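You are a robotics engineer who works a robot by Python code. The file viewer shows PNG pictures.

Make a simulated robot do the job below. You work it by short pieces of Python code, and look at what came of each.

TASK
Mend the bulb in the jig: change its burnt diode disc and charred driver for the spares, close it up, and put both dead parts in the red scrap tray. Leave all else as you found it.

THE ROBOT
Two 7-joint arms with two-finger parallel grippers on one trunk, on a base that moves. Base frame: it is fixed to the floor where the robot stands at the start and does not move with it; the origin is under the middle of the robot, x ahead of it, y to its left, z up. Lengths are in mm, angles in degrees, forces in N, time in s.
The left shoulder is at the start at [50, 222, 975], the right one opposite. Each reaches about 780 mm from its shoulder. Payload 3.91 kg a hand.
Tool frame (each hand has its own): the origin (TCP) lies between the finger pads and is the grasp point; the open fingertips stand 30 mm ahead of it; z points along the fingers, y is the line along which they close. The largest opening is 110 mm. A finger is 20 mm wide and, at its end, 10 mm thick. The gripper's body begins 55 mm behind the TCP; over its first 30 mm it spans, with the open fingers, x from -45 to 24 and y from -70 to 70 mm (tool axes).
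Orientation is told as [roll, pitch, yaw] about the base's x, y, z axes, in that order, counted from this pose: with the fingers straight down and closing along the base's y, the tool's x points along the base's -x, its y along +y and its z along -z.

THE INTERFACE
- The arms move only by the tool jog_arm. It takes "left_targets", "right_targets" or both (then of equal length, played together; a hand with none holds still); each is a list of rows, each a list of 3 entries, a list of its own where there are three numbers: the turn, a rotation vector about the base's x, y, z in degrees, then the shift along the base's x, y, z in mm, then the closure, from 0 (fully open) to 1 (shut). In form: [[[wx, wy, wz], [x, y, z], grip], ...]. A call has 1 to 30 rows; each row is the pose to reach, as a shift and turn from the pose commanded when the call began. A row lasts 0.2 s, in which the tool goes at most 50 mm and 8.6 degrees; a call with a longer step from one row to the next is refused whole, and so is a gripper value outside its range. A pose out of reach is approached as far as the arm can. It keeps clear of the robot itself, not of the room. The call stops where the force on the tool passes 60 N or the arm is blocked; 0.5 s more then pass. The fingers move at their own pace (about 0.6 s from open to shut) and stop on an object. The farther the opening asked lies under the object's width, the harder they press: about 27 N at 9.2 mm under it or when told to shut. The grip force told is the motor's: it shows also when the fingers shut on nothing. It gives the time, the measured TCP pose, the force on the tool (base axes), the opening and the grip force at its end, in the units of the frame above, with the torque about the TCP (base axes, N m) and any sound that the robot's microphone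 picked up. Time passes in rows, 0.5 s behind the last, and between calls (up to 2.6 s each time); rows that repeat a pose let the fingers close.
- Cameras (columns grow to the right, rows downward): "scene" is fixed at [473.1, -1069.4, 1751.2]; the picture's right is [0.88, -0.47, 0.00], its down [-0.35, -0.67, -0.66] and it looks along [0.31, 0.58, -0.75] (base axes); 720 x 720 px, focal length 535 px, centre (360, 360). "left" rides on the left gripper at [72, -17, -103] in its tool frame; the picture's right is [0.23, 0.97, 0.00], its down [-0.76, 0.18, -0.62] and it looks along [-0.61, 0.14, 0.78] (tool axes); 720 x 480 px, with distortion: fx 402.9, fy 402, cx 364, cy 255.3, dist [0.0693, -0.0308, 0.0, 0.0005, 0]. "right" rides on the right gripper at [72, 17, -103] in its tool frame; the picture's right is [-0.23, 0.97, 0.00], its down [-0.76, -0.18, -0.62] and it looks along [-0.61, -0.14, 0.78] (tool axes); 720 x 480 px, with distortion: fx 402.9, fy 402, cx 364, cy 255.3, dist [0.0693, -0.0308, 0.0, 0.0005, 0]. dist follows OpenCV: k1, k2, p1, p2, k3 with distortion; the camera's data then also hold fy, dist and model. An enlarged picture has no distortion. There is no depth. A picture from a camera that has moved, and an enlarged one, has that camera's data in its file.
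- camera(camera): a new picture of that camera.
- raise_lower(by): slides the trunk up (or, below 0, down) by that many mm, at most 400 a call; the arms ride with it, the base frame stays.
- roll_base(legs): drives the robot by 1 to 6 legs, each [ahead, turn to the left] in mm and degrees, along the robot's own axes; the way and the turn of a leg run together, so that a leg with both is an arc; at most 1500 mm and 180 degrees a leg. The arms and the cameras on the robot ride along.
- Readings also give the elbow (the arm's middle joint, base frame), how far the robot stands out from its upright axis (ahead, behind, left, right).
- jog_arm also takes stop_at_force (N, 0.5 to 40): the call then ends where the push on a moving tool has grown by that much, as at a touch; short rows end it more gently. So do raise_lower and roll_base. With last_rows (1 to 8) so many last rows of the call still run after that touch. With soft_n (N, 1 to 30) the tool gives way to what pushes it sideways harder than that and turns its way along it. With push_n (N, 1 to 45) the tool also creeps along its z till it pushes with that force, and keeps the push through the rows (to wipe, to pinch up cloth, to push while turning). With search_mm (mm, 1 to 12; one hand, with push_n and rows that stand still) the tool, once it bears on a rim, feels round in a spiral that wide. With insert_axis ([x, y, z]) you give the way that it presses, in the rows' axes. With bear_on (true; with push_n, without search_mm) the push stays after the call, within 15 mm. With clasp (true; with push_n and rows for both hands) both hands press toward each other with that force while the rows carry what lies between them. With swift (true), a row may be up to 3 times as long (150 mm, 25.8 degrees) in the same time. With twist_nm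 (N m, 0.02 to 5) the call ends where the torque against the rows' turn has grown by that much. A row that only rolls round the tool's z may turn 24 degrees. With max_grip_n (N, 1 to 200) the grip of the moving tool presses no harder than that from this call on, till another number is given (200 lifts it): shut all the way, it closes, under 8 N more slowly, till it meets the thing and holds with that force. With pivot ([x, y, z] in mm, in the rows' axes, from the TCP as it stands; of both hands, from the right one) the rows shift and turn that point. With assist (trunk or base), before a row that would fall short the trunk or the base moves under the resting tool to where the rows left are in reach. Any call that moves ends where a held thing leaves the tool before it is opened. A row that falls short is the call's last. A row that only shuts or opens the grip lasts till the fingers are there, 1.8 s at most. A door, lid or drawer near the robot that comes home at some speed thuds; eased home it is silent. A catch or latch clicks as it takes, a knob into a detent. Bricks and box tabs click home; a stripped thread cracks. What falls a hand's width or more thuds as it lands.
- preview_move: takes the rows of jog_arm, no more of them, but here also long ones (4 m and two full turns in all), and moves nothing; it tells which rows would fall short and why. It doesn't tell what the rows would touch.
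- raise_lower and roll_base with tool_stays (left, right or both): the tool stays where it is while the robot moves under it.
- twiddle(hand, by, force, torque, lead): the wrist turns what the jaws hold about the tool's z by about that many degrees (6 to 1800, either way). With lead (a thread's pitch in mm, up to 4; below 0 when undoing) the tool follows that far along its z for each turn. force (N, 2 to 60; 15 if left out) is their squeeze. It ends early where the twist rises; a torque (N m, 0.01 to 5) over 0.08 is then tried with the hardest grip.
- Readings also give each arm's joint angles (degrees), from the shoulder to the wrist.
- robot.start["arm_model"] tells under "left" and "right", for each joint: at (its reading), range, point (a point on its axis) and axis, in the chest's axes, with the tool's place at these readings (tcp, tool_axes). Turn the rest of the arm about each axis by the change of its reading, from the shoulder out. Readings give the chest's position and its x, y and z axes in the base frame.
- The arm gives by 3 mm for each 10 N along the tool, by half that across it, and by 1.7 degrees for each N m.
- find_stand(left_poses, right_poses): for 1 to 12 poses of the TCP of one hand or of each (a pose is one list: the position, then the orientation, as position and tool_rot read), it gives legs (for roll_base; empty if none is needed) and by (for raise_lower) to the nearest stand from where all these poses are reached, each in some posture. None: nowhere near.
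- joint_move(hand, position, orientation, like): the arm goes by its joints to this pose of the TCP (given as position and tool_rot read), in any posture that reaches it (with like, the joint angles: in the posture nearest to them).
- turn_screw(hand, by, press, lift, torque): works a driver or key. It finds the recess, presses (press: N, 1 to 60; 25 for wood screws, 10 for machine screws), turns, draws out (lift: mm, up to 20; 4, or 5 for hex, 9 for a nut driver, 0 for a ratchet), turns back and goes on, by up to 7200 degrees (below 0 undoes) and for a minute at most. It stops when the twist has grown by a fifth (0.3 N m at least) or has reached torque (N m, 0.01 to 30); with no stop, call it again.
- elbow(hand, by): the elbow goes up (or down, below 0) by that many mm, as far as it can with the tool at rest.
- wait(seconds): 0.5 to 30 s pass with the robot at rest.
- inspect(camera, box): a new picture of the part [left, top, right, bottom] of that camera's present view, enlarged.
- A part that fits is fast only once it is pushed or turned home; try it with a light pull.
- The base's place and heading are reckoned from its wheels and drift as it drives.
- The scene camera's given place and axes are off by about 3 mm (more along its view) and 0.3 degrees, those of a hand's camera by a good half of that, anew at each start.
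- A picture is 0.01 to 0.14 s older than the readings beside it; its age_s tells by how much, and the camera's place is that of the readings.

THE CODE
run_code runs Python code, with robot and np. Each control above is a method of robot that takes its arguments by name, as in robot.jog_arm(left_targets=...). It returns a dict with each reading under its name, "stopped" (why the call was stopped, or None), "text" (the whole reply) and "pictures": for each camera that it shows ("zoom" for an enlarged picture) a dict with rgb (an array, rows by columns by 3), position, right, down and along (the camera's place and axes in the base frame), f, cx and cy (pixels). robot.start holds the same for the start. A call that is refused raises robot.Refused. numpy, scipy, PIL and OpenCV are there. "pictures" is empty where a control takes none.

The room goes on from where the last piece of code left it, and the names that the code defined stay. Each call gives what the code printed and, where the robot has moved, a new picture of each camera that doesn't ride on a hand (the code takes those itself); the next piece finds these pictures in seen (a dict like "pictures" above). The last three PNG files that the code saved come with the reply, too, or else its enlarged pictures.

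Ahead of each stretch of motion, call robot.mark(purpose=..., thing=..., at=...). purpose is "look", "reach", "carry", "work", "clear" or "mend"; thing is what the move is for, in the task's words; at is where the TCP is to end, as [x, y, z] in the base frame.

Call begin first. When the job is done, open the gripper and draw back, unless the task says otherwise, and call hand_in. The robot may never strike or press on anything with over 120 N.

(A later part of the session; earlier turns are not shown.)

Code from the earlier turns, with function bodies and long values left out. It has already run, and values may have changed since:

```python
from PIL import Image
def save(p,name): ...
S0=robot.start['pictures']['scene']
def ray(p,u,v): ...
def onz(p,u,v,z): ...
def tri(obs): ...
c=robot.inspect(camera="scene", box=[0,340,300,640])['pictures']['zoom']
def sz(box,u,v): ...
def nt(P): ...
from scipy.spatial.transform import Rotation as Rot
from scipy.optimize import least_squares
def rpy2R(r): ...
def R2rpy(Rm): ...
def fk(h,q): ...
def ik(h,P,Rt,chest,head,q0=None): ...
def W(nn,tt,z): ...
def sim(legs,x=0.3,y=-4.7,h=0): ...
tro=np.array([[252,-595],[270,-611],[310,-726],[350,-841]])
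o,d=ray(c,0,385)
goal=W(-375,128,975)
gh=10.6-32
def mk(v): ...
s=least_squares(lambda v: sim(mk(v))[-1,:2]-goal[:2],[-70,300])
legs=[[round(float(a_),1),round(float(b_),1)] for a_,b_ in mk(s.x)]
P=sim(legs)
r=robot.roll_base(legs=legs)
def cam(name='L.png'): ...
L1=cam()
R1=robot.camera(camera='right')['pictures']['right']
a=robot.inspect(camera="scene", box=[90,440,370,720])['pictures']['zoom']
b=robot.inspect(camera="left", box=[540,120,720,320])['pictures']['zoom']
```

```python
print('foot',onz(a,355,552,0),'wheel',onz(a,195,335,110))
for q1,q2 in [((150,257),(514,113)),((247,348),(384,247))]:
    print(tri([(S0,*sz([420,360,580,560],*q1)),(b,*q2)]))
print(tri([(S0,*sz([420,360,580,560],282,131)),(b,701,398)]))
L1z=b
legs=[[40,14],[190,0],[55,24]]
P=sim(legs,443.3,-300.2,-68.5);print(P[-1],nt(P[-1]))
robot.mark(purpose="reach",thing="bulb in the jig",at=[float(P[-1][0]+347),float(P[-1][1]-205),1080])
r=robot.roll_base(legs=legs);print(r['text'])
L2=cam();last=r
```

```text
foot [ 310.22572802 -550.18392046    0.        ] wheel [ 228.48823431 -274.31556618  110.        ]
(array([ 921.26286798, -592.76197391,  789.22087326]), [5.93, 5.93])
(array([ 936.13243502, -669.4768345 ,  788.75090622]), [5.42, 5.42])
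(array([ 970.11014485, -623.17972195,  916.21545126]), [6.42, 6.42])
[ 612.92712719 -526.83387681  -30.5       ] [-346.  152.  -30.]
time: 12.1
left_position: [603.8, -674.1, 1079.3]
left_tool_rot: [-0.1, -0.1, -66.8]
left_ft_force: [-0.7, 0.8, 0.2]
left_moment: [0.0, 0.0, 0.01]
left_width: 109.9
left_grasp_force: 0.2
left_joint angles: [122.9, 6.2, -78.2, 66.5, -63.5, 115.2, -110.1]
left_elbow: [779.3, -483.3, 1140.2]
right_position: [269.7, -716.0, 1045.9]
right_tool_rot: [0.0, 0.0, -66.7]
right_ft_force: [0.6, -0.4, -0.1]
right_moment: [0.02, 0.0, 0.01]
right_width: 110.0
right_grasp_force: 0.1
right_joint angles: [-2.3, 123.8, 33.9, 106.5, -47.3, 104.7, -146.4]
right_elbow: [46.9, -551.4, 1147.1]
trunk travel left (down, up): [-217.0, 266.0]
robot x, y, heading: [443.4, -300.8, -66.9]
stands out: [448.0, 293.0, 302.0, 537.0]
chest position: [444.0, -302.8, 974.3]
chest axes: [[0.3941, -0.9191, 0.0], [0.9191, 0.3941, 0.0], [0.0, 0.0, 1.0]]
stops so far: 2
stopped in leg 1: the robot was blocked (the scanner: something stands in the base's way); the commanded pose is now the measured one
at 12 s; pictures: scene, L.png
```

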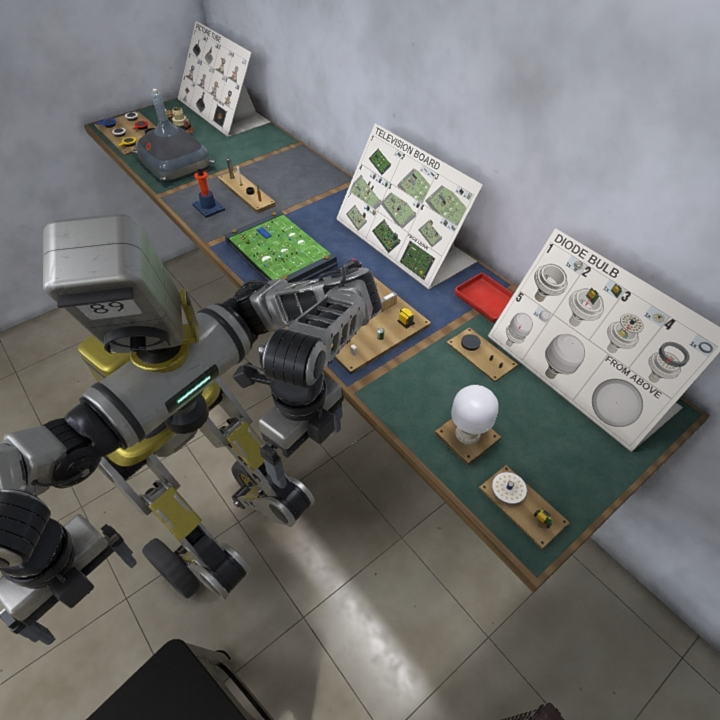

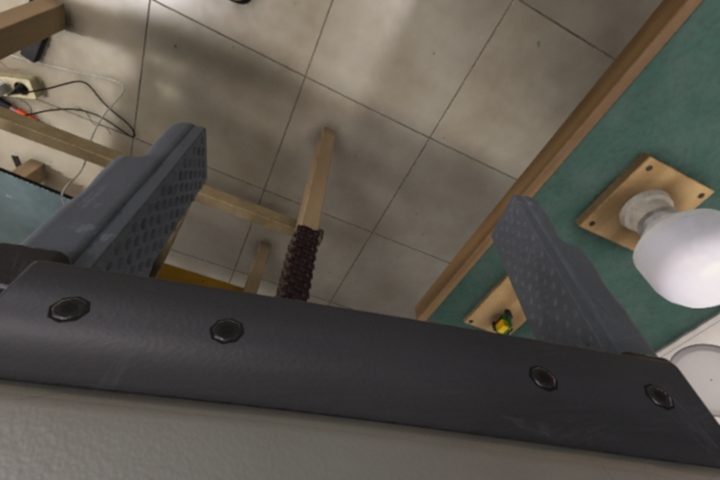

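```python
legs=[[0,20],[225,0],[50,15]]
P=sim(legs,443.4,-300.8,-66.9);print(P[-1],nt(P[-1]))
robot.mark(purpose="reach",thing="bulb in the jig",at=[float(P[-1][0]+342),float(P[-1][1]-213),1080])
r=robot.roll_base(legs=legs);print(r['text'])
L3=cam();last=r
```

```text
[ 635.66310283 -496.7325392   -31.9       ] [-318.  177.  -32.]
time: 15.3
left_position: [719.9, -601.1, 1080.5]
left_tool_rot: [0.0, 0.0, -47.1]
left_ft_force: [-0.5, -0.8, -0.2]
left_moment: [0.03, 0.0, -0.01]
left_width: 109.9
left_grasp_force: 0.0
left_joint angles: [122.9, 6.2, -78.2, 66.5, -63.5, 115.2, -110.1]
left_elbow: [821.0, -366.2, 1140.9]
right_position: [421.8, -753.9, 1045.5]
right_tool_rot: [0.0, 0.0, -47.1]
right_ft_force: [-0.1, 0.0, 0.6]
right_moment: [0.0, 0.02, 0.01]
right_width: 110.0
right_grasp_force: 0.1
right_joint angles: [-2.2, 123.7, 33.9, 106.6, -47.3, 104.8, -146.4]
right_elbow: [157.6, -675.3, 1149.1]
trunk travel left (down, up): [-217.0, 266.0]
robot x, y, heading: [443.3, -307.1, -47.2]
stands out: [448.0, 293.0, 302.0, 537.0]
chest position: [446.0, -306.0, 975.1]
chest axes: [[0.6811, -0.7322, 0.0], [0.7322, 0.6811, 0.0], [0.0, 0.0, 1.0]]
stops so far: 3
stopped in leg 2: the robot was blocked (the scanner: something stands in the base's way); the commanded pose is now the measured one
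at 15 s; pictures: scene, L.png
```

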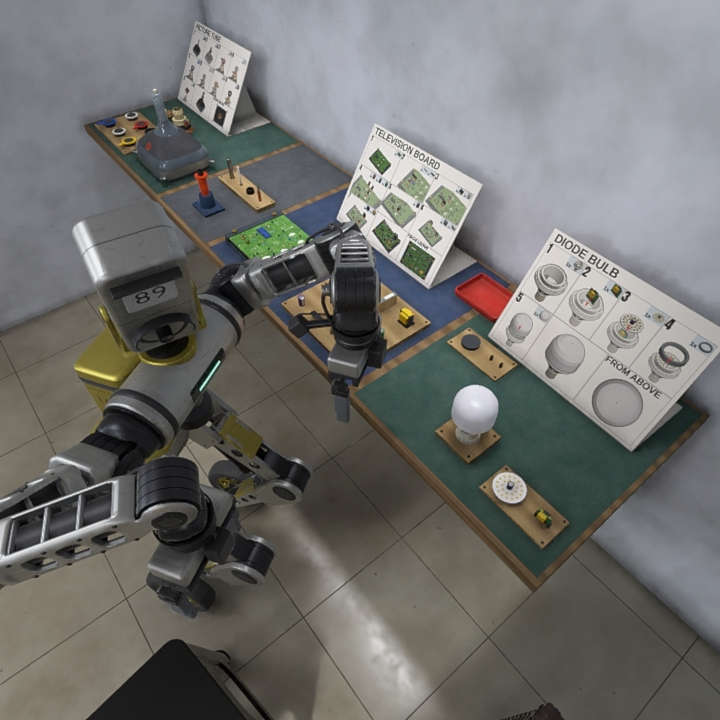

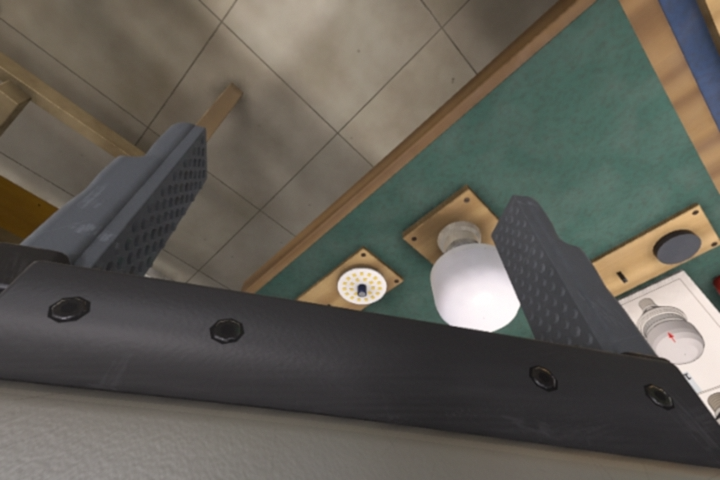

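```python
L3z=robot.inspect(camera="left", box=[320,160,560,340])['pictures']['zoom']
legs=[[0,24],[295,-54],[20,50]]
P=sim(legs,443.3,-307.1,-47.2);print(P[-1],nt(P[-1]),np.linalg.norm(P[::10,:2]-[310,-550],axis=1).round())
robot.mark(purpose="reach",thing="bulb in the jig",at=[float(P[-1][0]+359),float(P[-1][1]-183),1080])
r=robot.roll_base(legs=legs);print(r['text'])
L4=cam();last=r
```

```text
[ 637.09798216 -540.75973369  -27.2       ] [-324.  133.  -27.] [277. 277. 277. 277. 278. 286. 296. 306. 316. 318. 320. 324.]
time: 21.8
left_position: [1003.2, -728.6, 1080.2]
left_tool_rot: [0.0, 0.0, -27.0]
left_ft_force: [-0.2, 0.5, -0.1]
left_moment: [0.01, -0.02, -0.05]
left_width: 109.9
left_grasp_force: 0.1
left_joint angles: [122.9, 6.1, -78.1, 66.5, -63.6, 115.2, -110.2]
left_elbow: [1016.3, -469.6, 1140.8]
right_position: [776.3, -973.0, 1045.2]
right_tool_rot: [0.1, 0.0, -26.8]
right_ft_force: [-0.2, -0.5, 0.1]
right_moment: [0.02, 0.02, -0.01]
right_width: 110.0
right_grasp_force: 0.0
right_joint angles: [-2.1, 123.7, 33.9, 106.6, -47.3, 104.9, -146.4]
right_elbow: [503.5, -992.7, 1147.9]
trunk travel left (down, up): [-217.0, 266.0]
robot x, y, heading: [644.5, -542.7, -27.1]
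stands out: [448.0, 293.0, 302.0, 538.0]
chest position: [645.1, -544.6, 975.1]
chest axes: [[0.8917, -0.4526, -0.0001], [0.4526, 0.8917, -0.0001], [0.0001, 0.0, 1.0]]
stops so far: 3
at 22 s; pictures: scene, L.png
```

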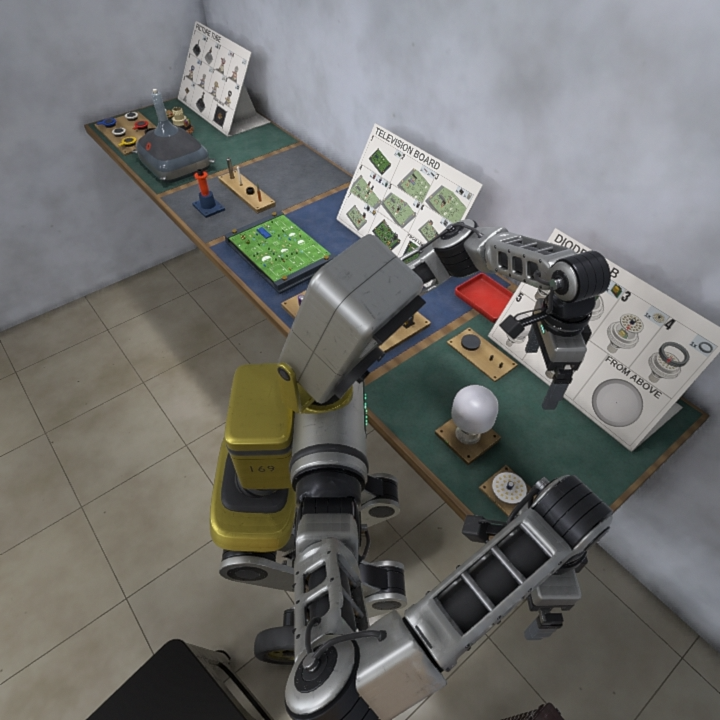

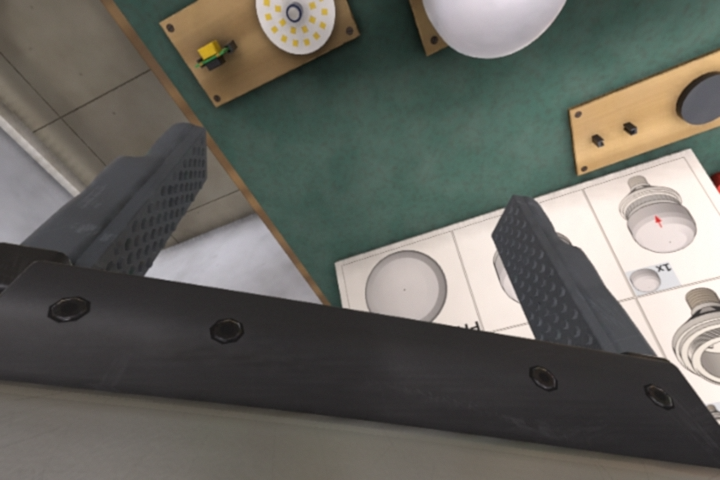

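```python
def zoom(box,name=None,camera='left'):
    p=robot.inspect(camera=camera,box=[int(x) for x in box])['pictures']['zoom']
    if name: save(p,name)
    return p
A1=zoom([150,0,330,120],'a.png');A2=zoom([320,0,500,120],'b.png');A3=zoom([540,60,720,180],'c.png')
print({k:v for k,v in A1.items() if k!='rgb'})
```

```text
{'position': array([ 931.9, -709.3, 1184.8]), 'right': array([0.2385, 0.9711, 0.0015]), 'down': array([ 0.7593, -0.1875,  0.6232]), 'along': array([ 0.6054, -0.1475, -0.7821]), 'f': 1645.4, 'cx': 856.0, 'cy': 1023.1, 'age_s': 0.049}
at 22 s; pictures: a.png, b.png, c.png
```

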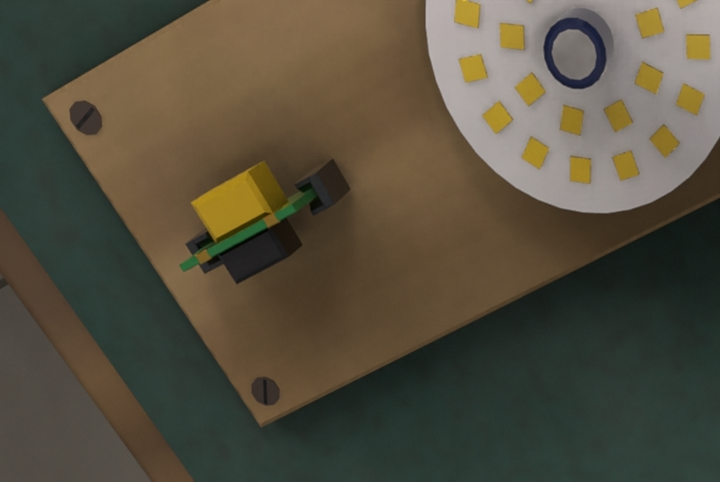

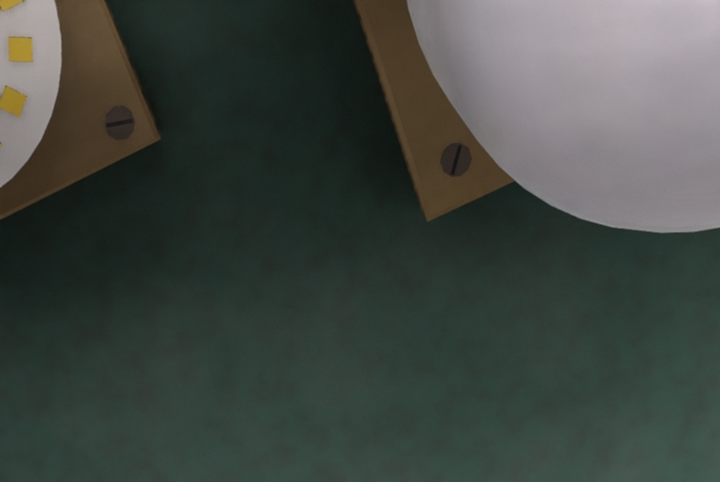

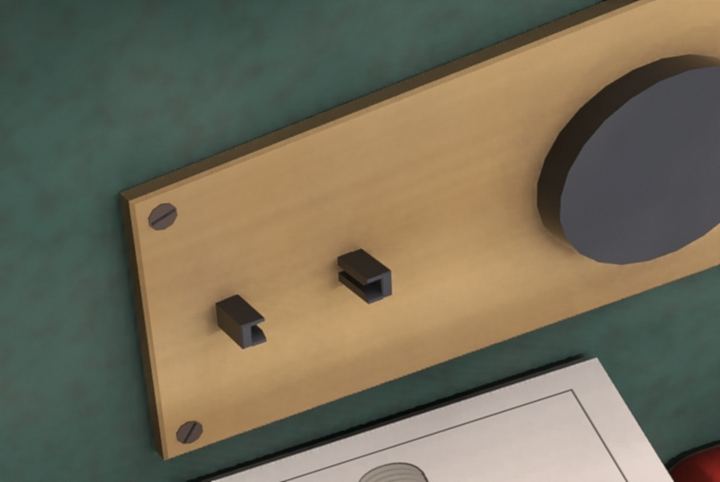

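```python
OBS=[]  # (picture, group, name, u, v, sigma_px)
def add(p,g,d,s=1.0):
    for k,(u,v) in d.items(): OBS.append((p,g,k,u,v,s))
b1=[420,360,580,560];b2=[420,260,560,400]
add(S0,'S',{k:sz(b1,*v) for k,v in dict(J_nl=(150,257),J_fr=(341,274),J_nr=(247,348),S_fl=(383,392),S_nl=(304,457),S_fr=(592,582),S_nr=(512,658),knob=(399,446),dtop=(282,131)).items()},0.3)
add(S0,'S',{k:sz(b2,*v) for k,v in dict(R_fl=(254,359),R_nl=(160,421),R_fr=(482,535),R_nr=(386,603)).items()},0.3)
add(A1,'H',dict(S_nr=(86,118),S_fr=(265,391),knob=(575,53)),1.5);add(A2,'H',dict(S_fl=(120,123),J_fr=(456,160)),1.5);add(A3,'H',dict(R_nr=(162,217),R_fr=(189,432)),1.5)
add(L1z,'H1',dict(J_nl=(514,113),J_nr=(384,247),J_fl=(638,176),dtop=(701,398)),1.5)
CAL=dict(S=np.zeros(6),H=np.zeros(6),H1=np.zeros(3),H3=np.zeros(3))
def campose(p,g,C=None):
    C=C or CAL
    Rc=np.array([p['right'],p['down'],p['along']],float).T;o=np.array(p['position'],float)
    U,_,Vt=np.linalg.svd(Rc);Rc=U@Vt
    if g=='S':
        Rd=Rot.from_rotvec(np.radians(C['S'][3:])).as_matrix();return o+C['S'][:3],Rd@Rc
    o=o+Rc@C['H'][:3];Rc=Rc@Rot.from_rotvec(np.radians(C['H'][3:])).as_matrix()
    if g!='H':
        Rd=Rot.from_euler('z',C[g][2],degrees=True).as_matrix();o=o+np.r_[C[g][:2],0];Rc=Rd@Rc
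    return o,Rc
def fix(p,g='H'):
    o,Rc=campose(p,g);q=dict(p);q.update(position=o,right=Rc[:,0],down=Rc[:,1],along=Rc[:,2]);return q
PT={}
def ba(verbose=True):
    names=[k for k in dict.fromkeys(o[2] for o in OBS) if sum(o[2]==k for o in OBS)>1]
    X0=[tri([(o[0],o[3],o[4]) for o in OBS if o[2]==k])[0] for k in names]
    def un(x): return dict(S=x[:6],H=x[6:12],H1=x[12:15],H3=x[15:18]),dict(zip(names,x[18:].reshape(-1,3)))
    sig=np.array([12,12,4,.3,.3,1, 1.8,1.8,2.2,.18,.18,.18, 8,8,.7, 8,8,.7])
    ob=[o for o in OBS if o[2] in names]
    def f(x):
        C,X=un(x);res=[];cache={}
        for p,g,k,u,v,s in ob:
            if id(p) not in cache: cache[id(p)]=campose(p,g,C)
            o,Rc=cache[id(p)];c=Rc.T@(X[k]-o)
            res+=[(p['f']*c[0]/c[2]+p['cx']-u)/s,(p['f']*c[1]/c[2]+p['cy']-v)/s]
        return np.r_[res,x[:18]/sig]
    s=least_squares(f,np.r_[np.zeros(18),np.ravel(X0)]);C,X=un(s.x);CAL.update(C);PT.update(X)
    sd=np.sqrt(np.diag(np.linalg.inv(s.jac.T@s.jac)))
    if verbose:
        print('rms',np.sqrt(np.mean(s.fun**2)).round(2),{k:v.round(2).tolist() for k,v in C.items()},'sdH',sd[6:12].round(2))
        for i,k in enumerate(names): print(k,X[k].round(1),sd[18+3*i:21+3*i].round(1))
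        for o,e in zip(ob,s.fun[:2*len(ob)].reshape(-1,2)):
            if np.abs(e).max()>2: print('  out',o[1],o[2],o[3],o[4],e.round(1))
ba()
save(L3z,'a.png')
```

```text
rms 0.22 {'S': [-1.88, -12.63, -1.31, -0.22, 0.13, -0.34], 'H': [0.28, 0.22, -0.24, -0.01, 0.01, 0.03], 'H1': [-1.79, -2.22, -0.2], 'H3': [0.0, -0.0, -0.0]} sdH [1.77 1.77 2.17 0.18 0.17 0.17]
J_nl [ 932.6 -599.   769.2] [4.  4.2 7.4]
J_fr [1023.7 -665.5  774.4] [2.9 2.3 7.3]
J_nr [ 946.6 -678.4  770.2] [3.6 3.6 6.7]
S_fl [ 999.3 -738.   767.8] [2.6 2.2 6.4]
S_fr [1025.1 -881.9  768.3] [2.7 2.9 5.4]
S_nr [ 960.3 -893.8  767.7] [2.4 3.  5.4]
knob [ 971.9 -777.8  794.1] [2.4 2.3 5.8]
dtop [ 978.7 -631.6  904.5] [4.  3.8 5. ]
R_fr [1192.2 -521.8  770.9] [12.5  9.2 19.2]
R_nr [1127.9 -533.3  770.4] [ 6.9  6.  13.2]
at 22 s; pictures: a.png
```

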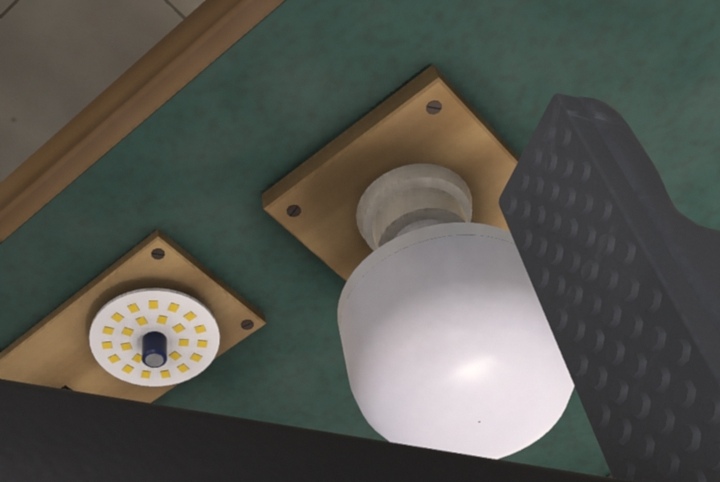

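```python
add(L3z,'H3',dict(J_nl=(434,107),J_nr=(293,211),S_nl=(158,254),S_fl=(247,324.5),knob=(154.5,359),dtop=(479,422)),1.5)
ba()
def pose(r): return np.array(r['left_position'],float),rpy2R(r['left_tool_rot'])
CMD=list(pose(robot.camera(camera='left') if 'left_position' in robot.camera(camera='left') else last)); GRIP=[0.0]
def plan(wps,v=160,w=35,grip=None,rnd=25,gspan=(0,1),hold=0):
    # wps: list of (pos, rpy or None); rounded corners, eased ends
    Ps=[CMD[0]];Ws=[np.zeros(3)]
    for p,rr in wps:
        Ps.append(np.array(p,float))
        Ws.append(Ws[-1] if rr is None else np.degrees(Rot.from_matrix(rpy2R(rr)@CMD[1].T).as_rotvec()))
    Q=np.c_[np.array(Ps)-CMD[0],np.array(Ws)]
    dt=np.maximum(np.maximum(np.linalg.norm(np.diff(Q[:,:3],axis=0),axis=1)/v,np.linalg.norm(np.diff(Q[:,3:],axis=0),axis=1)/w),1e-4)
    T=np.r_[0,np.cumsum(dt)]
    def lin(x): return np.array([np.interp(x,T,Q[:,i]) for i in range(6)])
    def at(x):
        for i in range(1,len(T)-1):
            h=min(rnd/v,dt[i-1]/2,dt[i]/2)
            if abs(x-T[i])<h:
                u=(x-T[i]+h)/(2*h);return (1-u)**2*lin(T[i]-h)+2*u*(1-u)*Q[i]+u*u*lin(T[i]+h)
        return lin(x)
    ta=min(0.5,T[-1]);N=max(1,int(np.ceil((T[-1]+ta)/0.2)));TT=N*0.2
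    tt=np.linspace(0,TT,N*20+1);vel=np.minimum(1,np.minimum(tt,TT-tt)/max(ta,1e-3));s=np.r_[0,np.cumsum(vel[1:]+vel[:-1])];s=s/s[-1]*T[-1]
    g0=GRIP[0];g1=g0 if grip is None else grip;rows=[]
    for i in range(1,N+1):
        q=at(s[i*20]);fr=s[i*20]/T[-1]
        g=g1 if fr>=gspan[0] else g0
        rows.append([[float(x) for x in q[3:]],[float(x) for x in q[:3]],float(g)])
    return rows+[rows[-1]]*hold
def brief(r):
    print('t',r['time'],'pos',r['left_position'],'rot',r['left_tool_rot'],'F',r['left_ft_force'],'M',r['left_moment'],'w',r['left_width'],'gf',r['left_grasp_force'],'q',r['left_joint angles'],'elb',r['left_elbow'],'chest',r['chest position'])
    known=('time','left_','right_','trunk travel','robot x','stands out','chest','stops so far')
    for l in r['text'].split('\n'):
        if not l.startswith(known) or 'mean' in l: print('  >>',l)
def run(rows,quiet=False,**kw):
    global last
    r=robot.jog_arm(left_targets=rows,**kw);last=r;GRIP[0]=rows[-1][2]
    if r['stopped'] or 'push_n' in kw or 'soft_n' in kw: CMD[:]=pose(r)
    else:
        CMD[0]=CMD[0]+np.array(rows[-1][1]);CMD[1]=Rot.from_rotvec(np.radians(rows[-1][0])).as_matrix()@CMD[1]
    if not quiet: brief(r)
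    return r
def go(wps,v=160,w=35,grip=None,rnd=25,gspan=(0,1),hold=0,quiet=False,**kw): return run(plan(wps,v,w,grip,rnd,gspan,hold),quiet,**kw)
def gw(wd): return float(np.clip(1-wd/110,0,1))
def setgrip(g,nrows=1,**kw): return run([[[0,0,0],[0,0,0],float(g)]]*nrows,**kw)
def mark(p,th,at): robot.mark(purpose=p,thing=th,at=[round(float(x),1) for x in at])
Jc=(PT['J_nl']+PT['J_fr'])/2
rows=plan([([Jc[0],Jc[1],975],[0,0,40])],v=130)
print(robot.preview_move(left_targets=rows)['text'])
mark('reach','dome of the bulb',[Jc[0],Jc[1],880])
run(rows)
L5=cam();print(CMD)
```

```text
rms 0.22 {'S': [-2.85, -13.93, -1.22, -0.2, 0.1, -0.33], 'H': [0.36, 0.29, -0.12, -0.04, 0.02, 0.06], 'H1': [-1.48, -3.45, -0.22], 'H3': [-0.45, -3.6, -0.1]} sdH [1.76 1.76 2.16 0.17 0.17 0.17]
J_nl [ 931.3 -600.7  771.5] [2.6 2.3 5.3]
J_fr [1024.6 -665.2  772.4] [2.5 2.2 5.4]
J_nr [ 945.3 -679.9  772.4] [2.4 2.2 5. ]
S_fl [ 999.9 -738.1  766.2] [2.3 2.2 4.8]
S_nl [ 934.7 -749.9  766.7] [2.4 2.3 4.8]
S_fr [1025.8 -882.4  766.9] [2.4 2.6 4.5]
S_nr [ 960.7 -894.2  766.3] [2.3 2.7 4.5]
knob [ 972.4 -778.   792.5] [2.2 2.2 4.5]
dtop [ 977.5 -633.1  906. ] [2.6 2.1 3.9]
R_fr [1195.6 -519.6  766.3] [ 9.8  7.4 15.2]
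R_nr [1130.  -531.8  767. ] [5.2 4.7 9.9]
every row is in reach
t 24.9 pos [978.3, -632.7, 976.4] rot [-0.2, -0.1, 40.2] F [-0.5, -0.2, -0.3] M [-0.01, -0.02, 0.04] w 109.9 gf 0.1 q [134.0, 28.6, -101.9, 108.3, -50.8, 88.6, -37.9] elb [1025.3, -346.8, 1159.6] chest [645.1, -544.7, 974.9]
  >> left joints allow a turn about the tool's z of: [150.0, -240.0]
[array([ 977.90801362, -632.9181497 ,  975.        ]), array([[-0.76604444, -0.64278761,  0.        ],
       [-0.64278761,  0.76604444,  0.        ],
       [ 0.        ,  0.        , -1.        ]])]
at 25 s; pictures: scene, L.png
```

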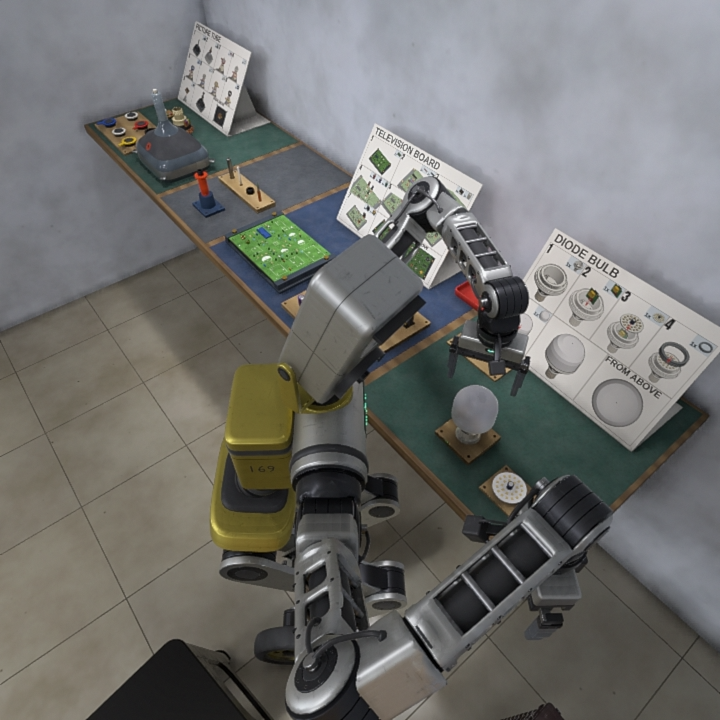

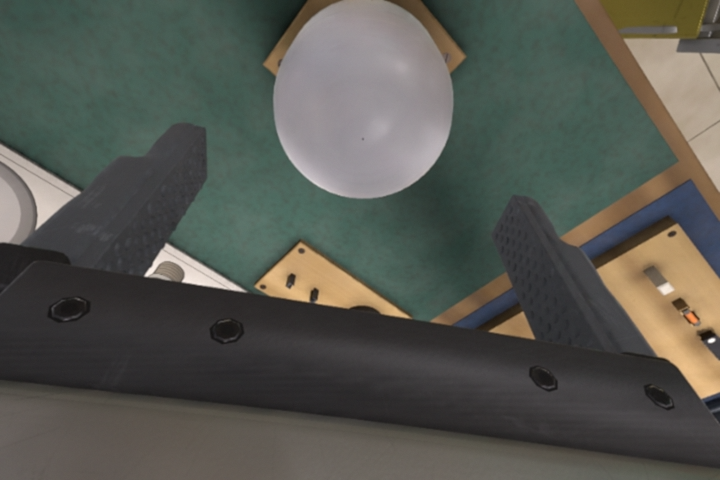

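```python
B1=zoom([215,0,515,200],'a.png');B2=zoom([230,220,380,320],'b.png');SZ=zoom([420,340,540,460],'c.png','scene')
```

```text
at 25 s; pictures: a.png, b.png, c.png
```

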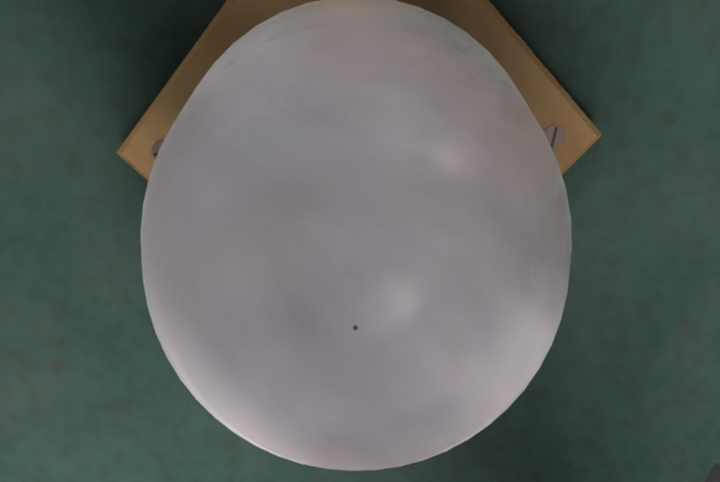

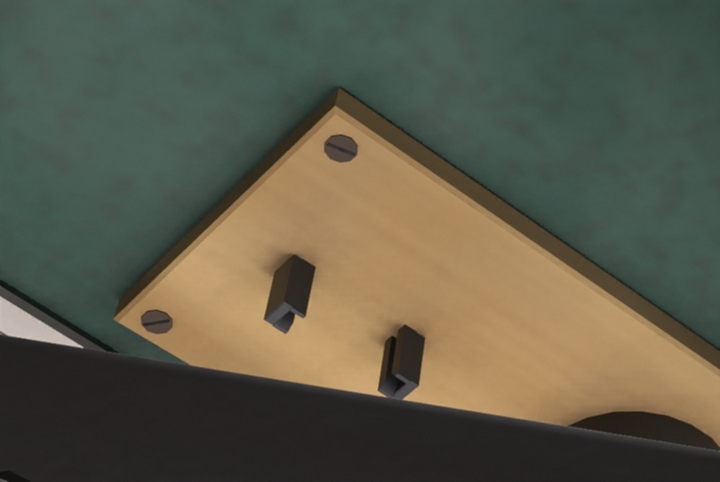

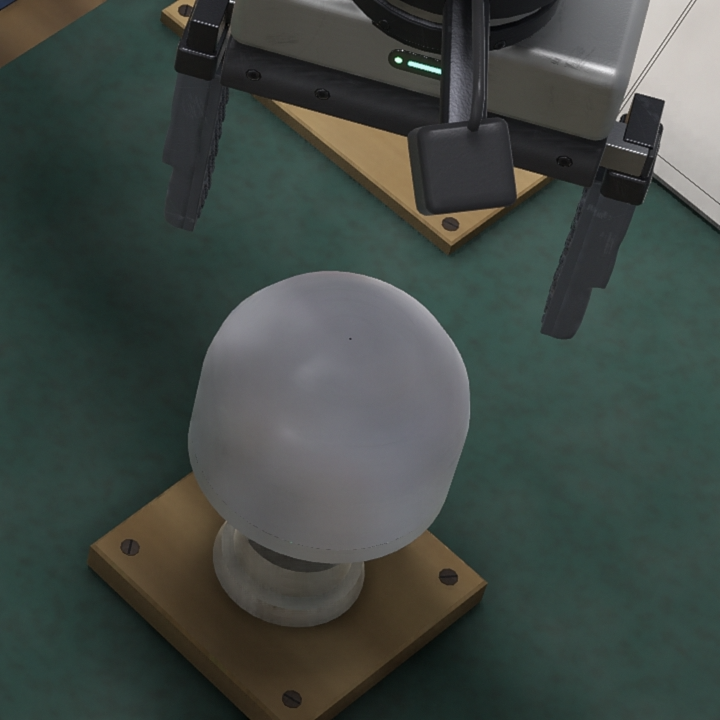

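```python
import cv2
add(B1,'H',dict(dtop=(355.3,327.5),J_nl=(555,137)),1.5);add(B2,'H',dict(R_nr=(341,148.5),R_fr=(157,322)),1.5)
ba()
def proj(p,X):
    X=np.atleast_2d(X)-p['position'];z=X@p['along']
    return np.c_[p['f']*(X@p['right'])/z+p['cx'],p['f']*(X@p['down'])/z+p['cy']]
def circ(cx,cy,z,r,N=90):
    a_=np.linspace(0,2*np.pi,N);return np.c_[cx+r*np.cos(a_),cy+r*np.sin(a_),np.full(N,z)]
def draw(p,sets,name):
    im=p['rgb'].copy();cols=[(255,0,0),(0,255,0),(0,128,255),(255,255,0),(255,0,255),(0,255,255)]
    for i,X in enumerate(sets):
        for u,v in proj(p,X):
            if abs(u)<5000 and abs(v)<5000: cv2.circle(im,(int(round(u*8)),int(round(v*8))),8,cols[i%6],-1,cv2.LINE_AA,3)
    Image.fromarray(im).save(name)
def axdist(p,u,v,c):
    o,d=ray(p,u,v);s=((c[:2]-o[:2])@d[:2])/(d[:2]@d[:2]);X=o+s*d;return round(float(np.linalg.norm(X[:2]-c[:2])),1),round(float(X[2]),1)
def oncyl(p,u,v,c,r,far=False):
    o,d=ray(p,u,v);s=np.sort(np.roots([d[:2]@d[:2],2*d[:2]@(o[:2]-c[:2]),(o[:2]-c[:2])@(o[:2]-c[:2])-r*r]).real);return o+s[1 if far else 0]*d
C=PT['dtop']
print(axdist(fix(SZ,'S'),196,395,C),axdist(fix(SZ,'S'),464,450,C),axdist(fix(B1),160,148,C),axdist(fix(B1),548,138,C))
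print(oncyl(fix(SZ,'S'),316,548,C,45),oncyl(fix(L3z,'H3'),440,237,C,45))
draw(fix(SZ,'S'),[circ(C[0],C[1],z,45) for z in (845,860,875)],'a.png')
draw(fix(L1z,'H1'),[circ(C[0],C[1],z,45) for z in (845,860,875)],'b.png')
```

```text
rms 0.25 {'S': [-1.33, -13.53, -0.49, -0.24, 0.12, -0.36], 'H': [0.11, 0.56, 0.48, -0.14, -0.03, 0.01], 'H1': [0.53, -2.54, -0.28], 'H3': [0.49, -3.02, -0.17]} sdH [1.05 1.29 1.65 0.11 0.15 0.16]
J_nl [ 931.8 -601.6  773. ] [0.8 1.1 3.9]
J_fr [1025.3 -666.3  773.6] [1.1 1.1 4.4]
J_nr [ 946.3 -680.7  773.2] [1.  0.8 4.1]
S_fl [1000.9 -739.   767.1] [0.8 0.8 4.1]
S_nl [ 935.7 -750.7  767.6] [1.  0.8 4.2]
S_fr [1026.7 -883.1  767.6] [1.1 1.3 4.1]
S_nr [ 961.8 -894.9  767. ] [0.8 1.3 4.1]
knob [ 973.4 -778.8  793.3] [0.6 0.8 3.9]
dtop [ 978.7 -633.8  906.3] [0.9 1.  3.2]
R_fr [1194.8 -522.   769. ] [4.3 3.5 6.3]
R_nr [1129.9 -533.8  769. ] [3.4 3.4 6.6]
(44.5, 857.5) (45.5, 869.2) (44.4, 894.8) (44.8, 884.4)
[ 950.55228445 -668.86286498  849.4207559 ] [ 936.68505164 -617.69231164  849.35073646]
at 25 s; pictures: a.png, b.png
```

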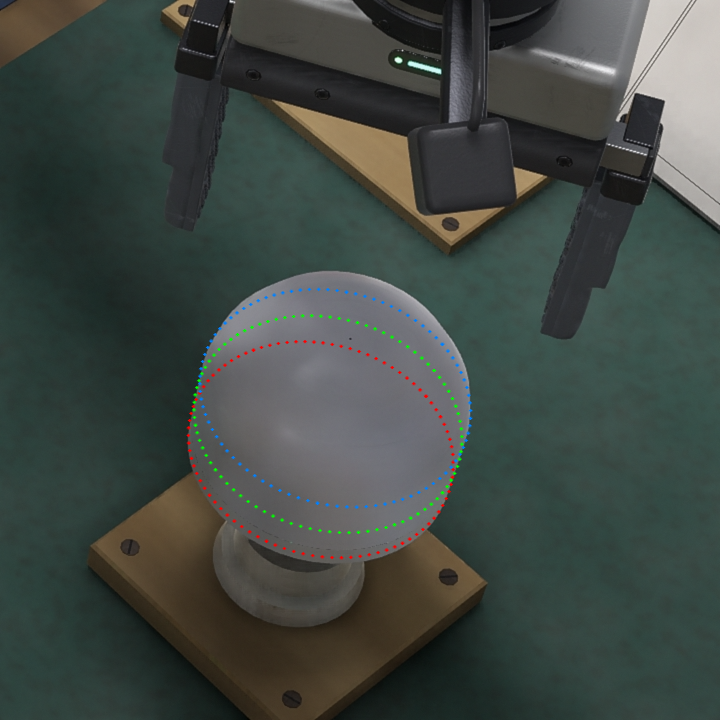

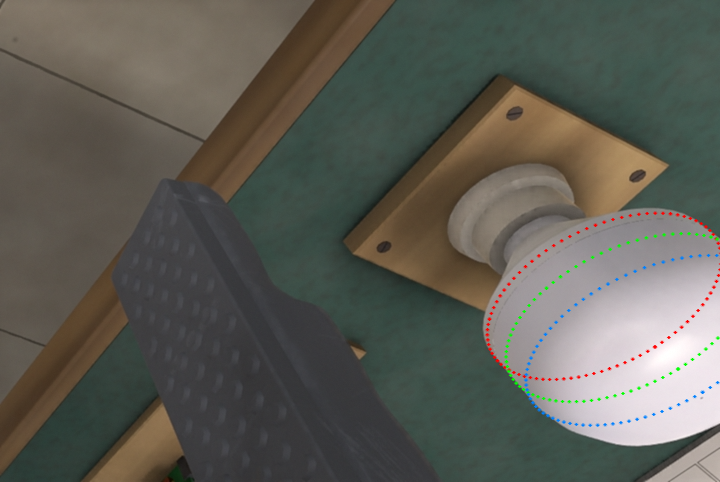

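```python
CX,CY=978.6,-633.9
mark('reach','dome of the bulb',[CX,CY,886])
go([([CX,CY,885.5],None)],v=110,hold=1)
setgrip(1.0)
dome_grasp=pose(last)
L6=cam('a.png')
mark('work','dome of the bulb',[CX,CY,900])
r=go([(CMD[0]+[0,0,16],None)],v=20,stop_at_force=32)
zoom([420,340,540,460],'c.png','scene');
```

```text
t 26.7 pos [977.7, -632.1, 886.2] rot [-0.2, -0.1, 39.9] F [0.0, -0.2, 0.9] M [-0.04, 0.01, -0.03] w 109.9 gf 0.2 q [126.6, 28.6, -108.5, 117.0, -61.1, 77.1, -33.2] elb [1042.8, -356.4, 1129.8] chest [645.1, -544.7, 975.0]
  >> left joints allow a turn about the tool's z of: [150.0, -240.0]
t 27.6 pos [977.8, -632.2, 886.3] rot [-0.2, -0.1, 39.9] F [-0.4, -0.5, 0.1] M [0.0, 0.02, 0.01] w 88.7 gf 27.1 q [126.6, 28.6, -108.5, 117.0, -61.2, 77.0, -33.2] elb [1042.8, -356.4, 1129.8] chest [645.1, -544.7, 975.0]
  >> left_mean force: [0.18, -0.1, -0.05]
  >> right_mean force: [-0.02, -0.03, 0.08]
  >> left joints allow a turn about the tool's z of: [150.0, -240.0]
t 29.3 pos [979.3, -632.2, 901.2] rot [-0.2, -0.1, 40.1] F [0.6, -0.6, -0.4] M [0.0, -0.01, 0.02] w 88.7 gf 26.5 q [127.8, 28.9, -106.9, 116.0, -59.3, 79.1, -33.9] elb [1040.9, -351.9, 1136.6] chest [645.1, -544.7, 975.0]
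  >> left joints allow a turn about the tool's z of: [150.0, -240.0]
at 29 s; pictures: scene, a.png, c.png
```

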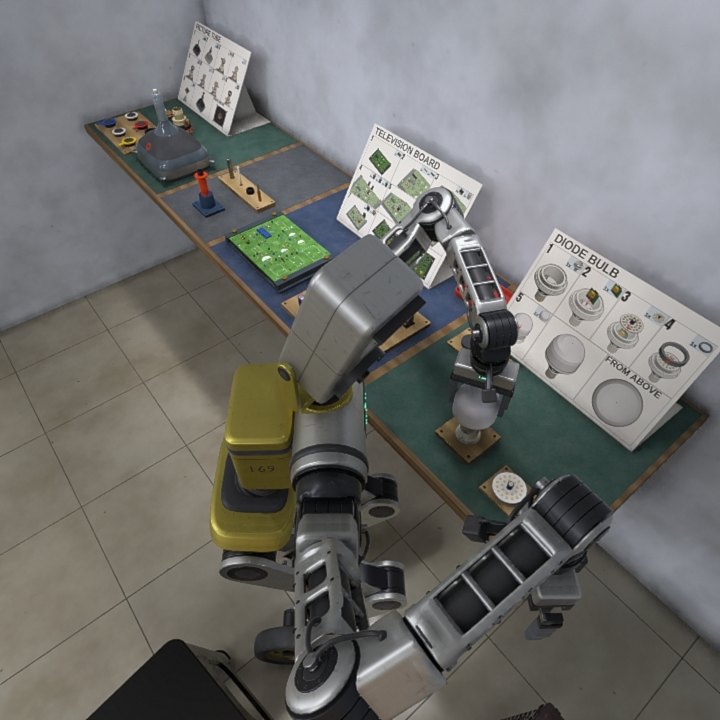

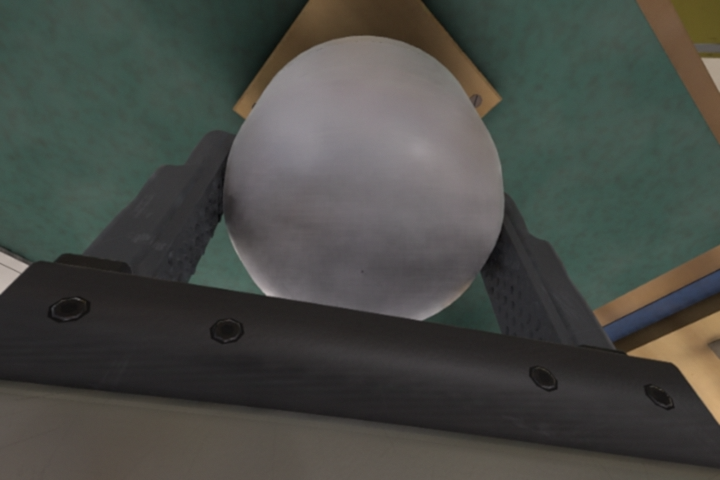

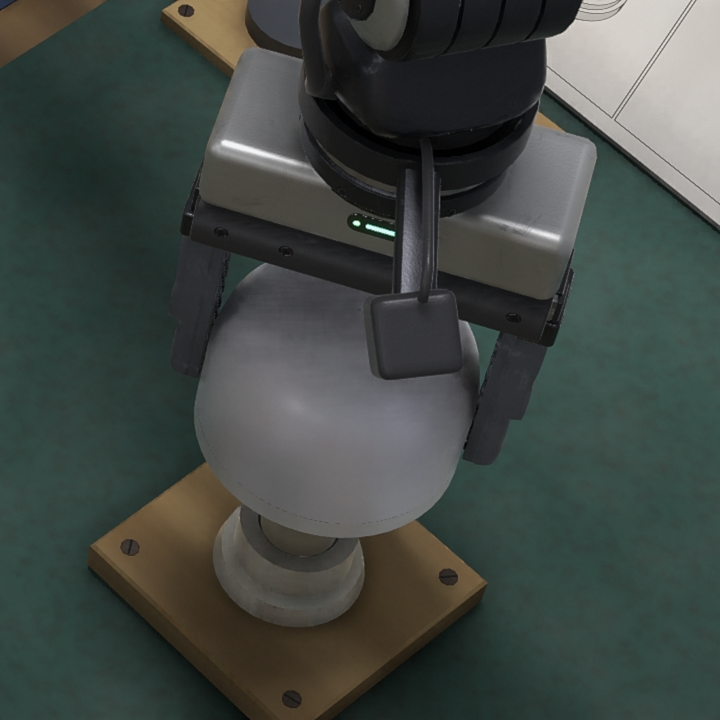

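```python
zoom([440,395,500,455],'a.png','scene')
L7=cam('b.png')
Rr=robot.camera(camera='right')['pictures']['right'];save(Rr,'c.png')
```

```text
at 29 s; pictures: a.png, b.png, c.png
```

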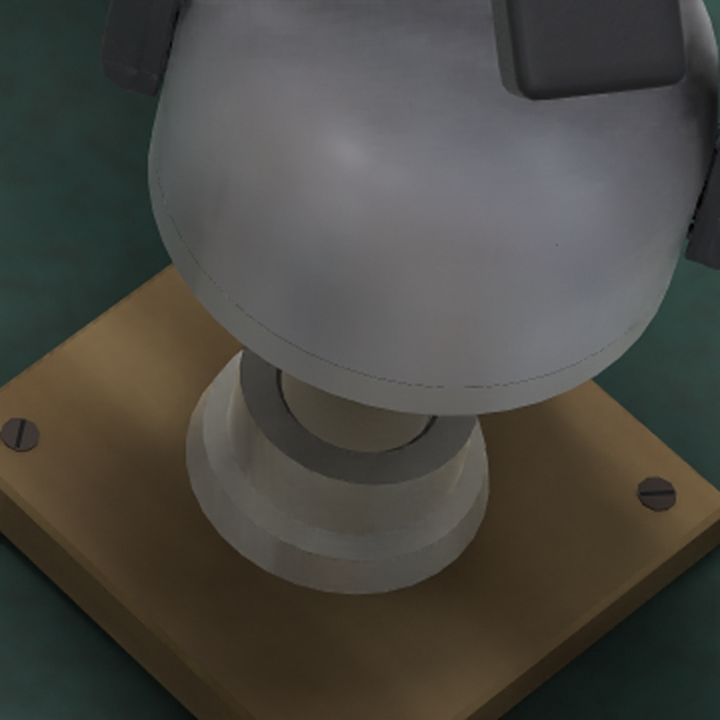

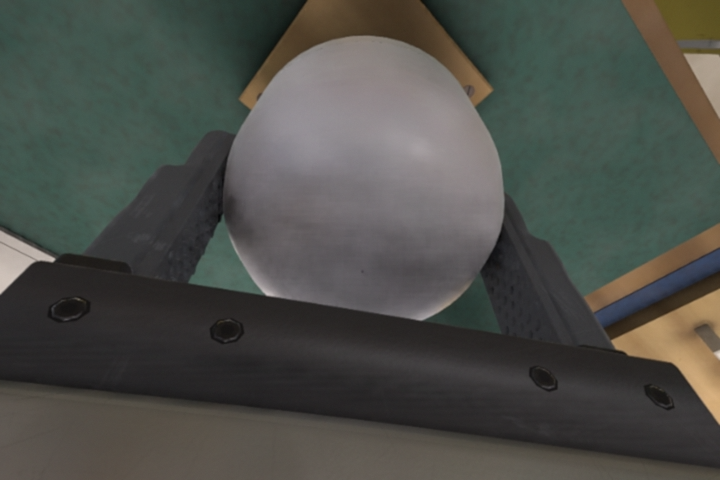

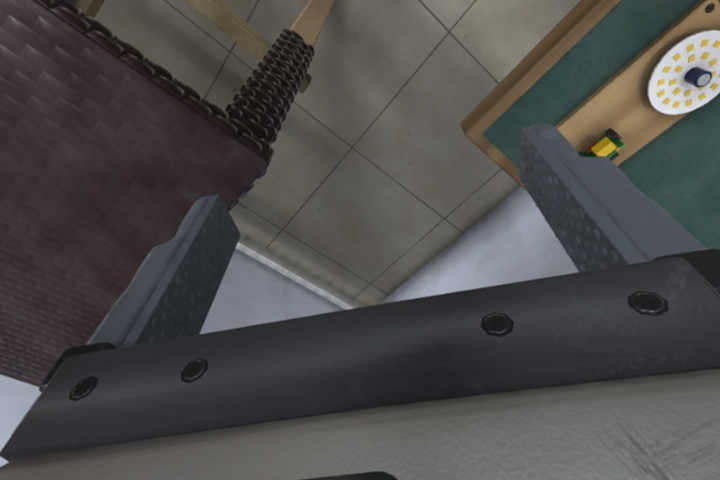

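```python
def crop(p,box,s):
    q=dict(p);im=p['rgb'][box[1]:box[3],box[0]:box[2]]
    q['rgb']=cv2.resize(im,None,fx=s,fy=s,interpolation=cv2.INTER_CUBIC);q['f']=p['f']*s;q['cx']=(p['cx']-box[0]+.5)*s-.5;q['cy']=(p['cy']-box[1]+.5)*s-.5;return q
K1=crop(fix(L1z,'H1'),[430,145,670,345],3.5);save(K1,'a.png')
K0=zoom([490,240,620,390],None,'scene')
# rectify the card
src=np.float32([[555,229],[720+28,338],[632,451],[488,337]])
pS=fix(S0,'S');BL=onz(pS,488,337,758);BR=onz(pS,632,451,758);ux=(BR-BL)/np.linalg.norm(BR-BL)
o,d=ray(pS,555,229);TL=o+d*((BL-o)@ux)/(d@ux);uy=(TL-BL)/np.linalg.norm(TL-BL);print(BL,BR,TL)
sc=3.2;Hh=np.linalg.norm(TL-BL)
cs=[(0,0),(260,0),(260,Hh),(0,Hh)]
src=proj(fix(K0,'S'),np.array([TL+x*ux-y*uy for x,y in cs])).astype(np.float32)
M=cv2.getPerspectiveTransform(src,np.float32(cs)*sc)
Image.fromarray(cv2.warpPerspective(K0['rgb'],M,(int(260*sc),int(Hh*sc)),flags=cv2.INTER_CUBIC)).save('b.png')
```

```text
[1203.26235719 -413.00032759  758.        ] [1269.39851342 -829.00008153  758.        ] [1352.58460526 -389.26089161 1020.68206547]
at 29 s; pictures: a.png, b.png
```

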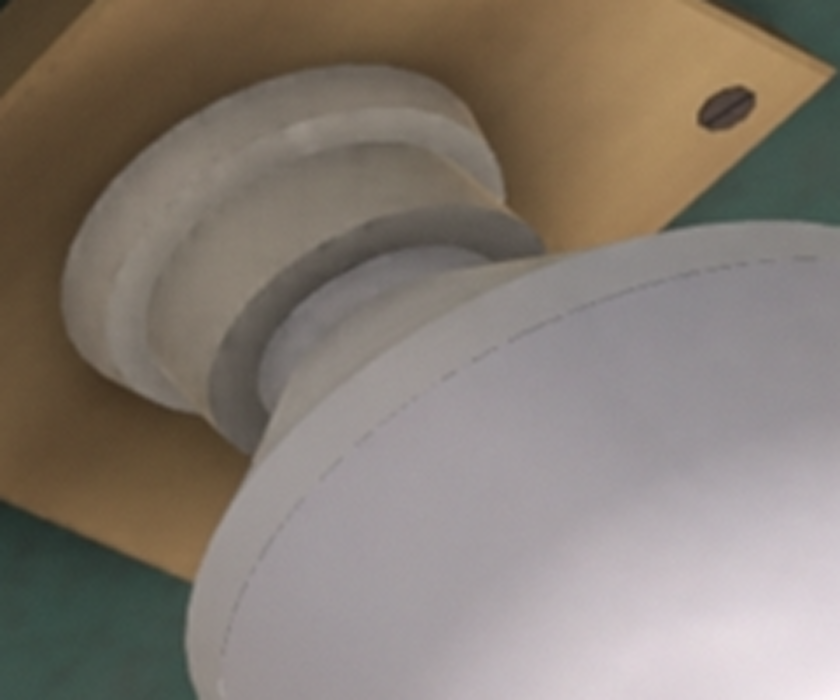

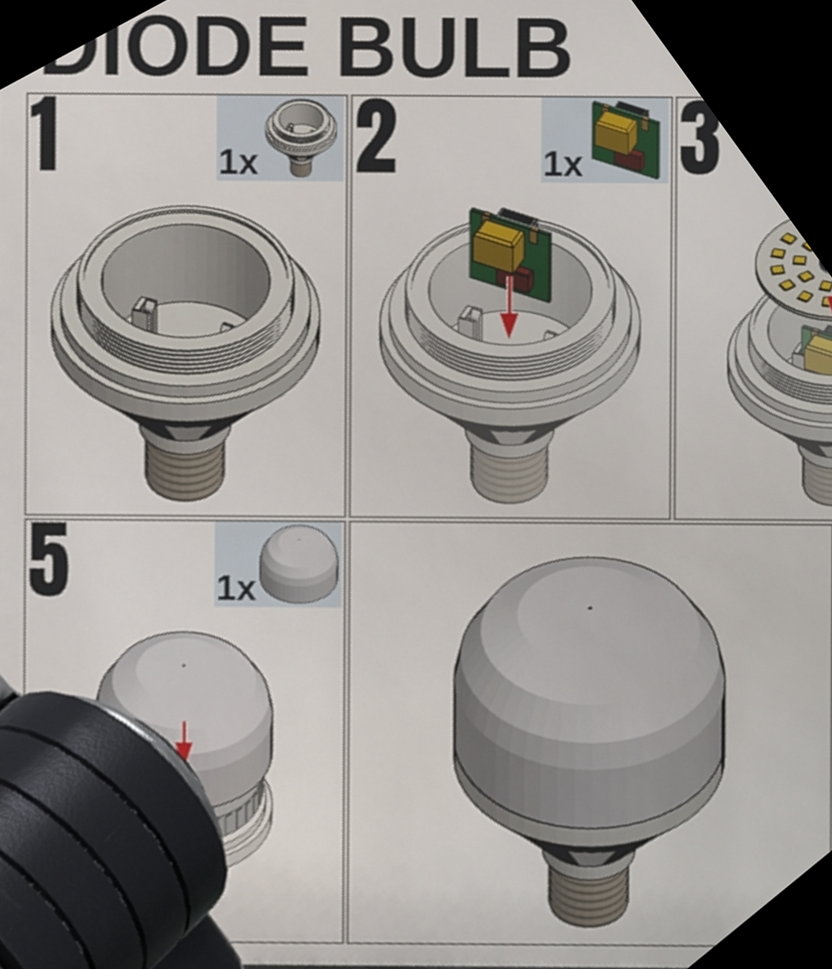

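```python
mark('mend','bulb back into the jig',[CX,CY,885])
r=go([([CX-0.3,CY,883.5],None)],v=15,stop_at_force=4)
print(r['text'])
```

```text
t 31.2 pos [979.2, -631.8, 885.5] rot [-0.2, -0.1, 40.1] F [0.2, -0.9, 2.6] M [0.02, -0.02, 0.01] w 88.7 gf 27.2 q [126.2, 28.8, -108.1, 117.3, -61.5, 77.3, -32.9] elb [1047.3, -352.7, 1128.4] chest [645.0, -544.6, 975.0]
  >> left joints allow a turn about the tool's z of: [150.0, -240.0]
time: 31.2
left_position: [979.2, -631.8, 885.5]
left_tool_rot: [-0.2, -0.1, 40.1]
left_ft_force: [0.2, -0.9, 2.6]
left_moment: [0.02, -0.02, 0.01]
left_width: 88.7
left_grasp_force: 27.2
left_joint angles: [126.2, 28.8, -108.1, 117.3, -61.5, 77.3, -32.9]
left_elbow: [1047.3, -352.7, 1128.4]
right_position: [776.5, -972.9, 1045.3]
right_tool_rot: [0.1, 0.0, -26.8]
right_ft_force: [0.4, 0.1, 0.3]
right_moment: [0.0, 0.0, 0.0]
right_width: 110.0
right_grasp_force: 0.0
right_joint angles: [-2.2, 123.7, 34.0, 106.6, -47.3, 104.9, -146.4]
right_elbow: [503.5, -992.7, 1147.9]
left joints allow a turn about the tool's z of: [150.0, -240.0]
trunk travel left (down, up): [-217.0, 266.0]
robot x, y, heading: [644.5, -542.7, -27.1]
stands out: [399.0, 293.0, 413.0, 538.0]
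chest position: [645.0, -544.6, 975.0]
chest axes: [[0.8919, -0.4523, 0.0001], [0.4523, 0.8919, 0.0], [-0.0001, 0.0, 1.0]]
stops so far: 3
at 31 s; pictures: scene
```

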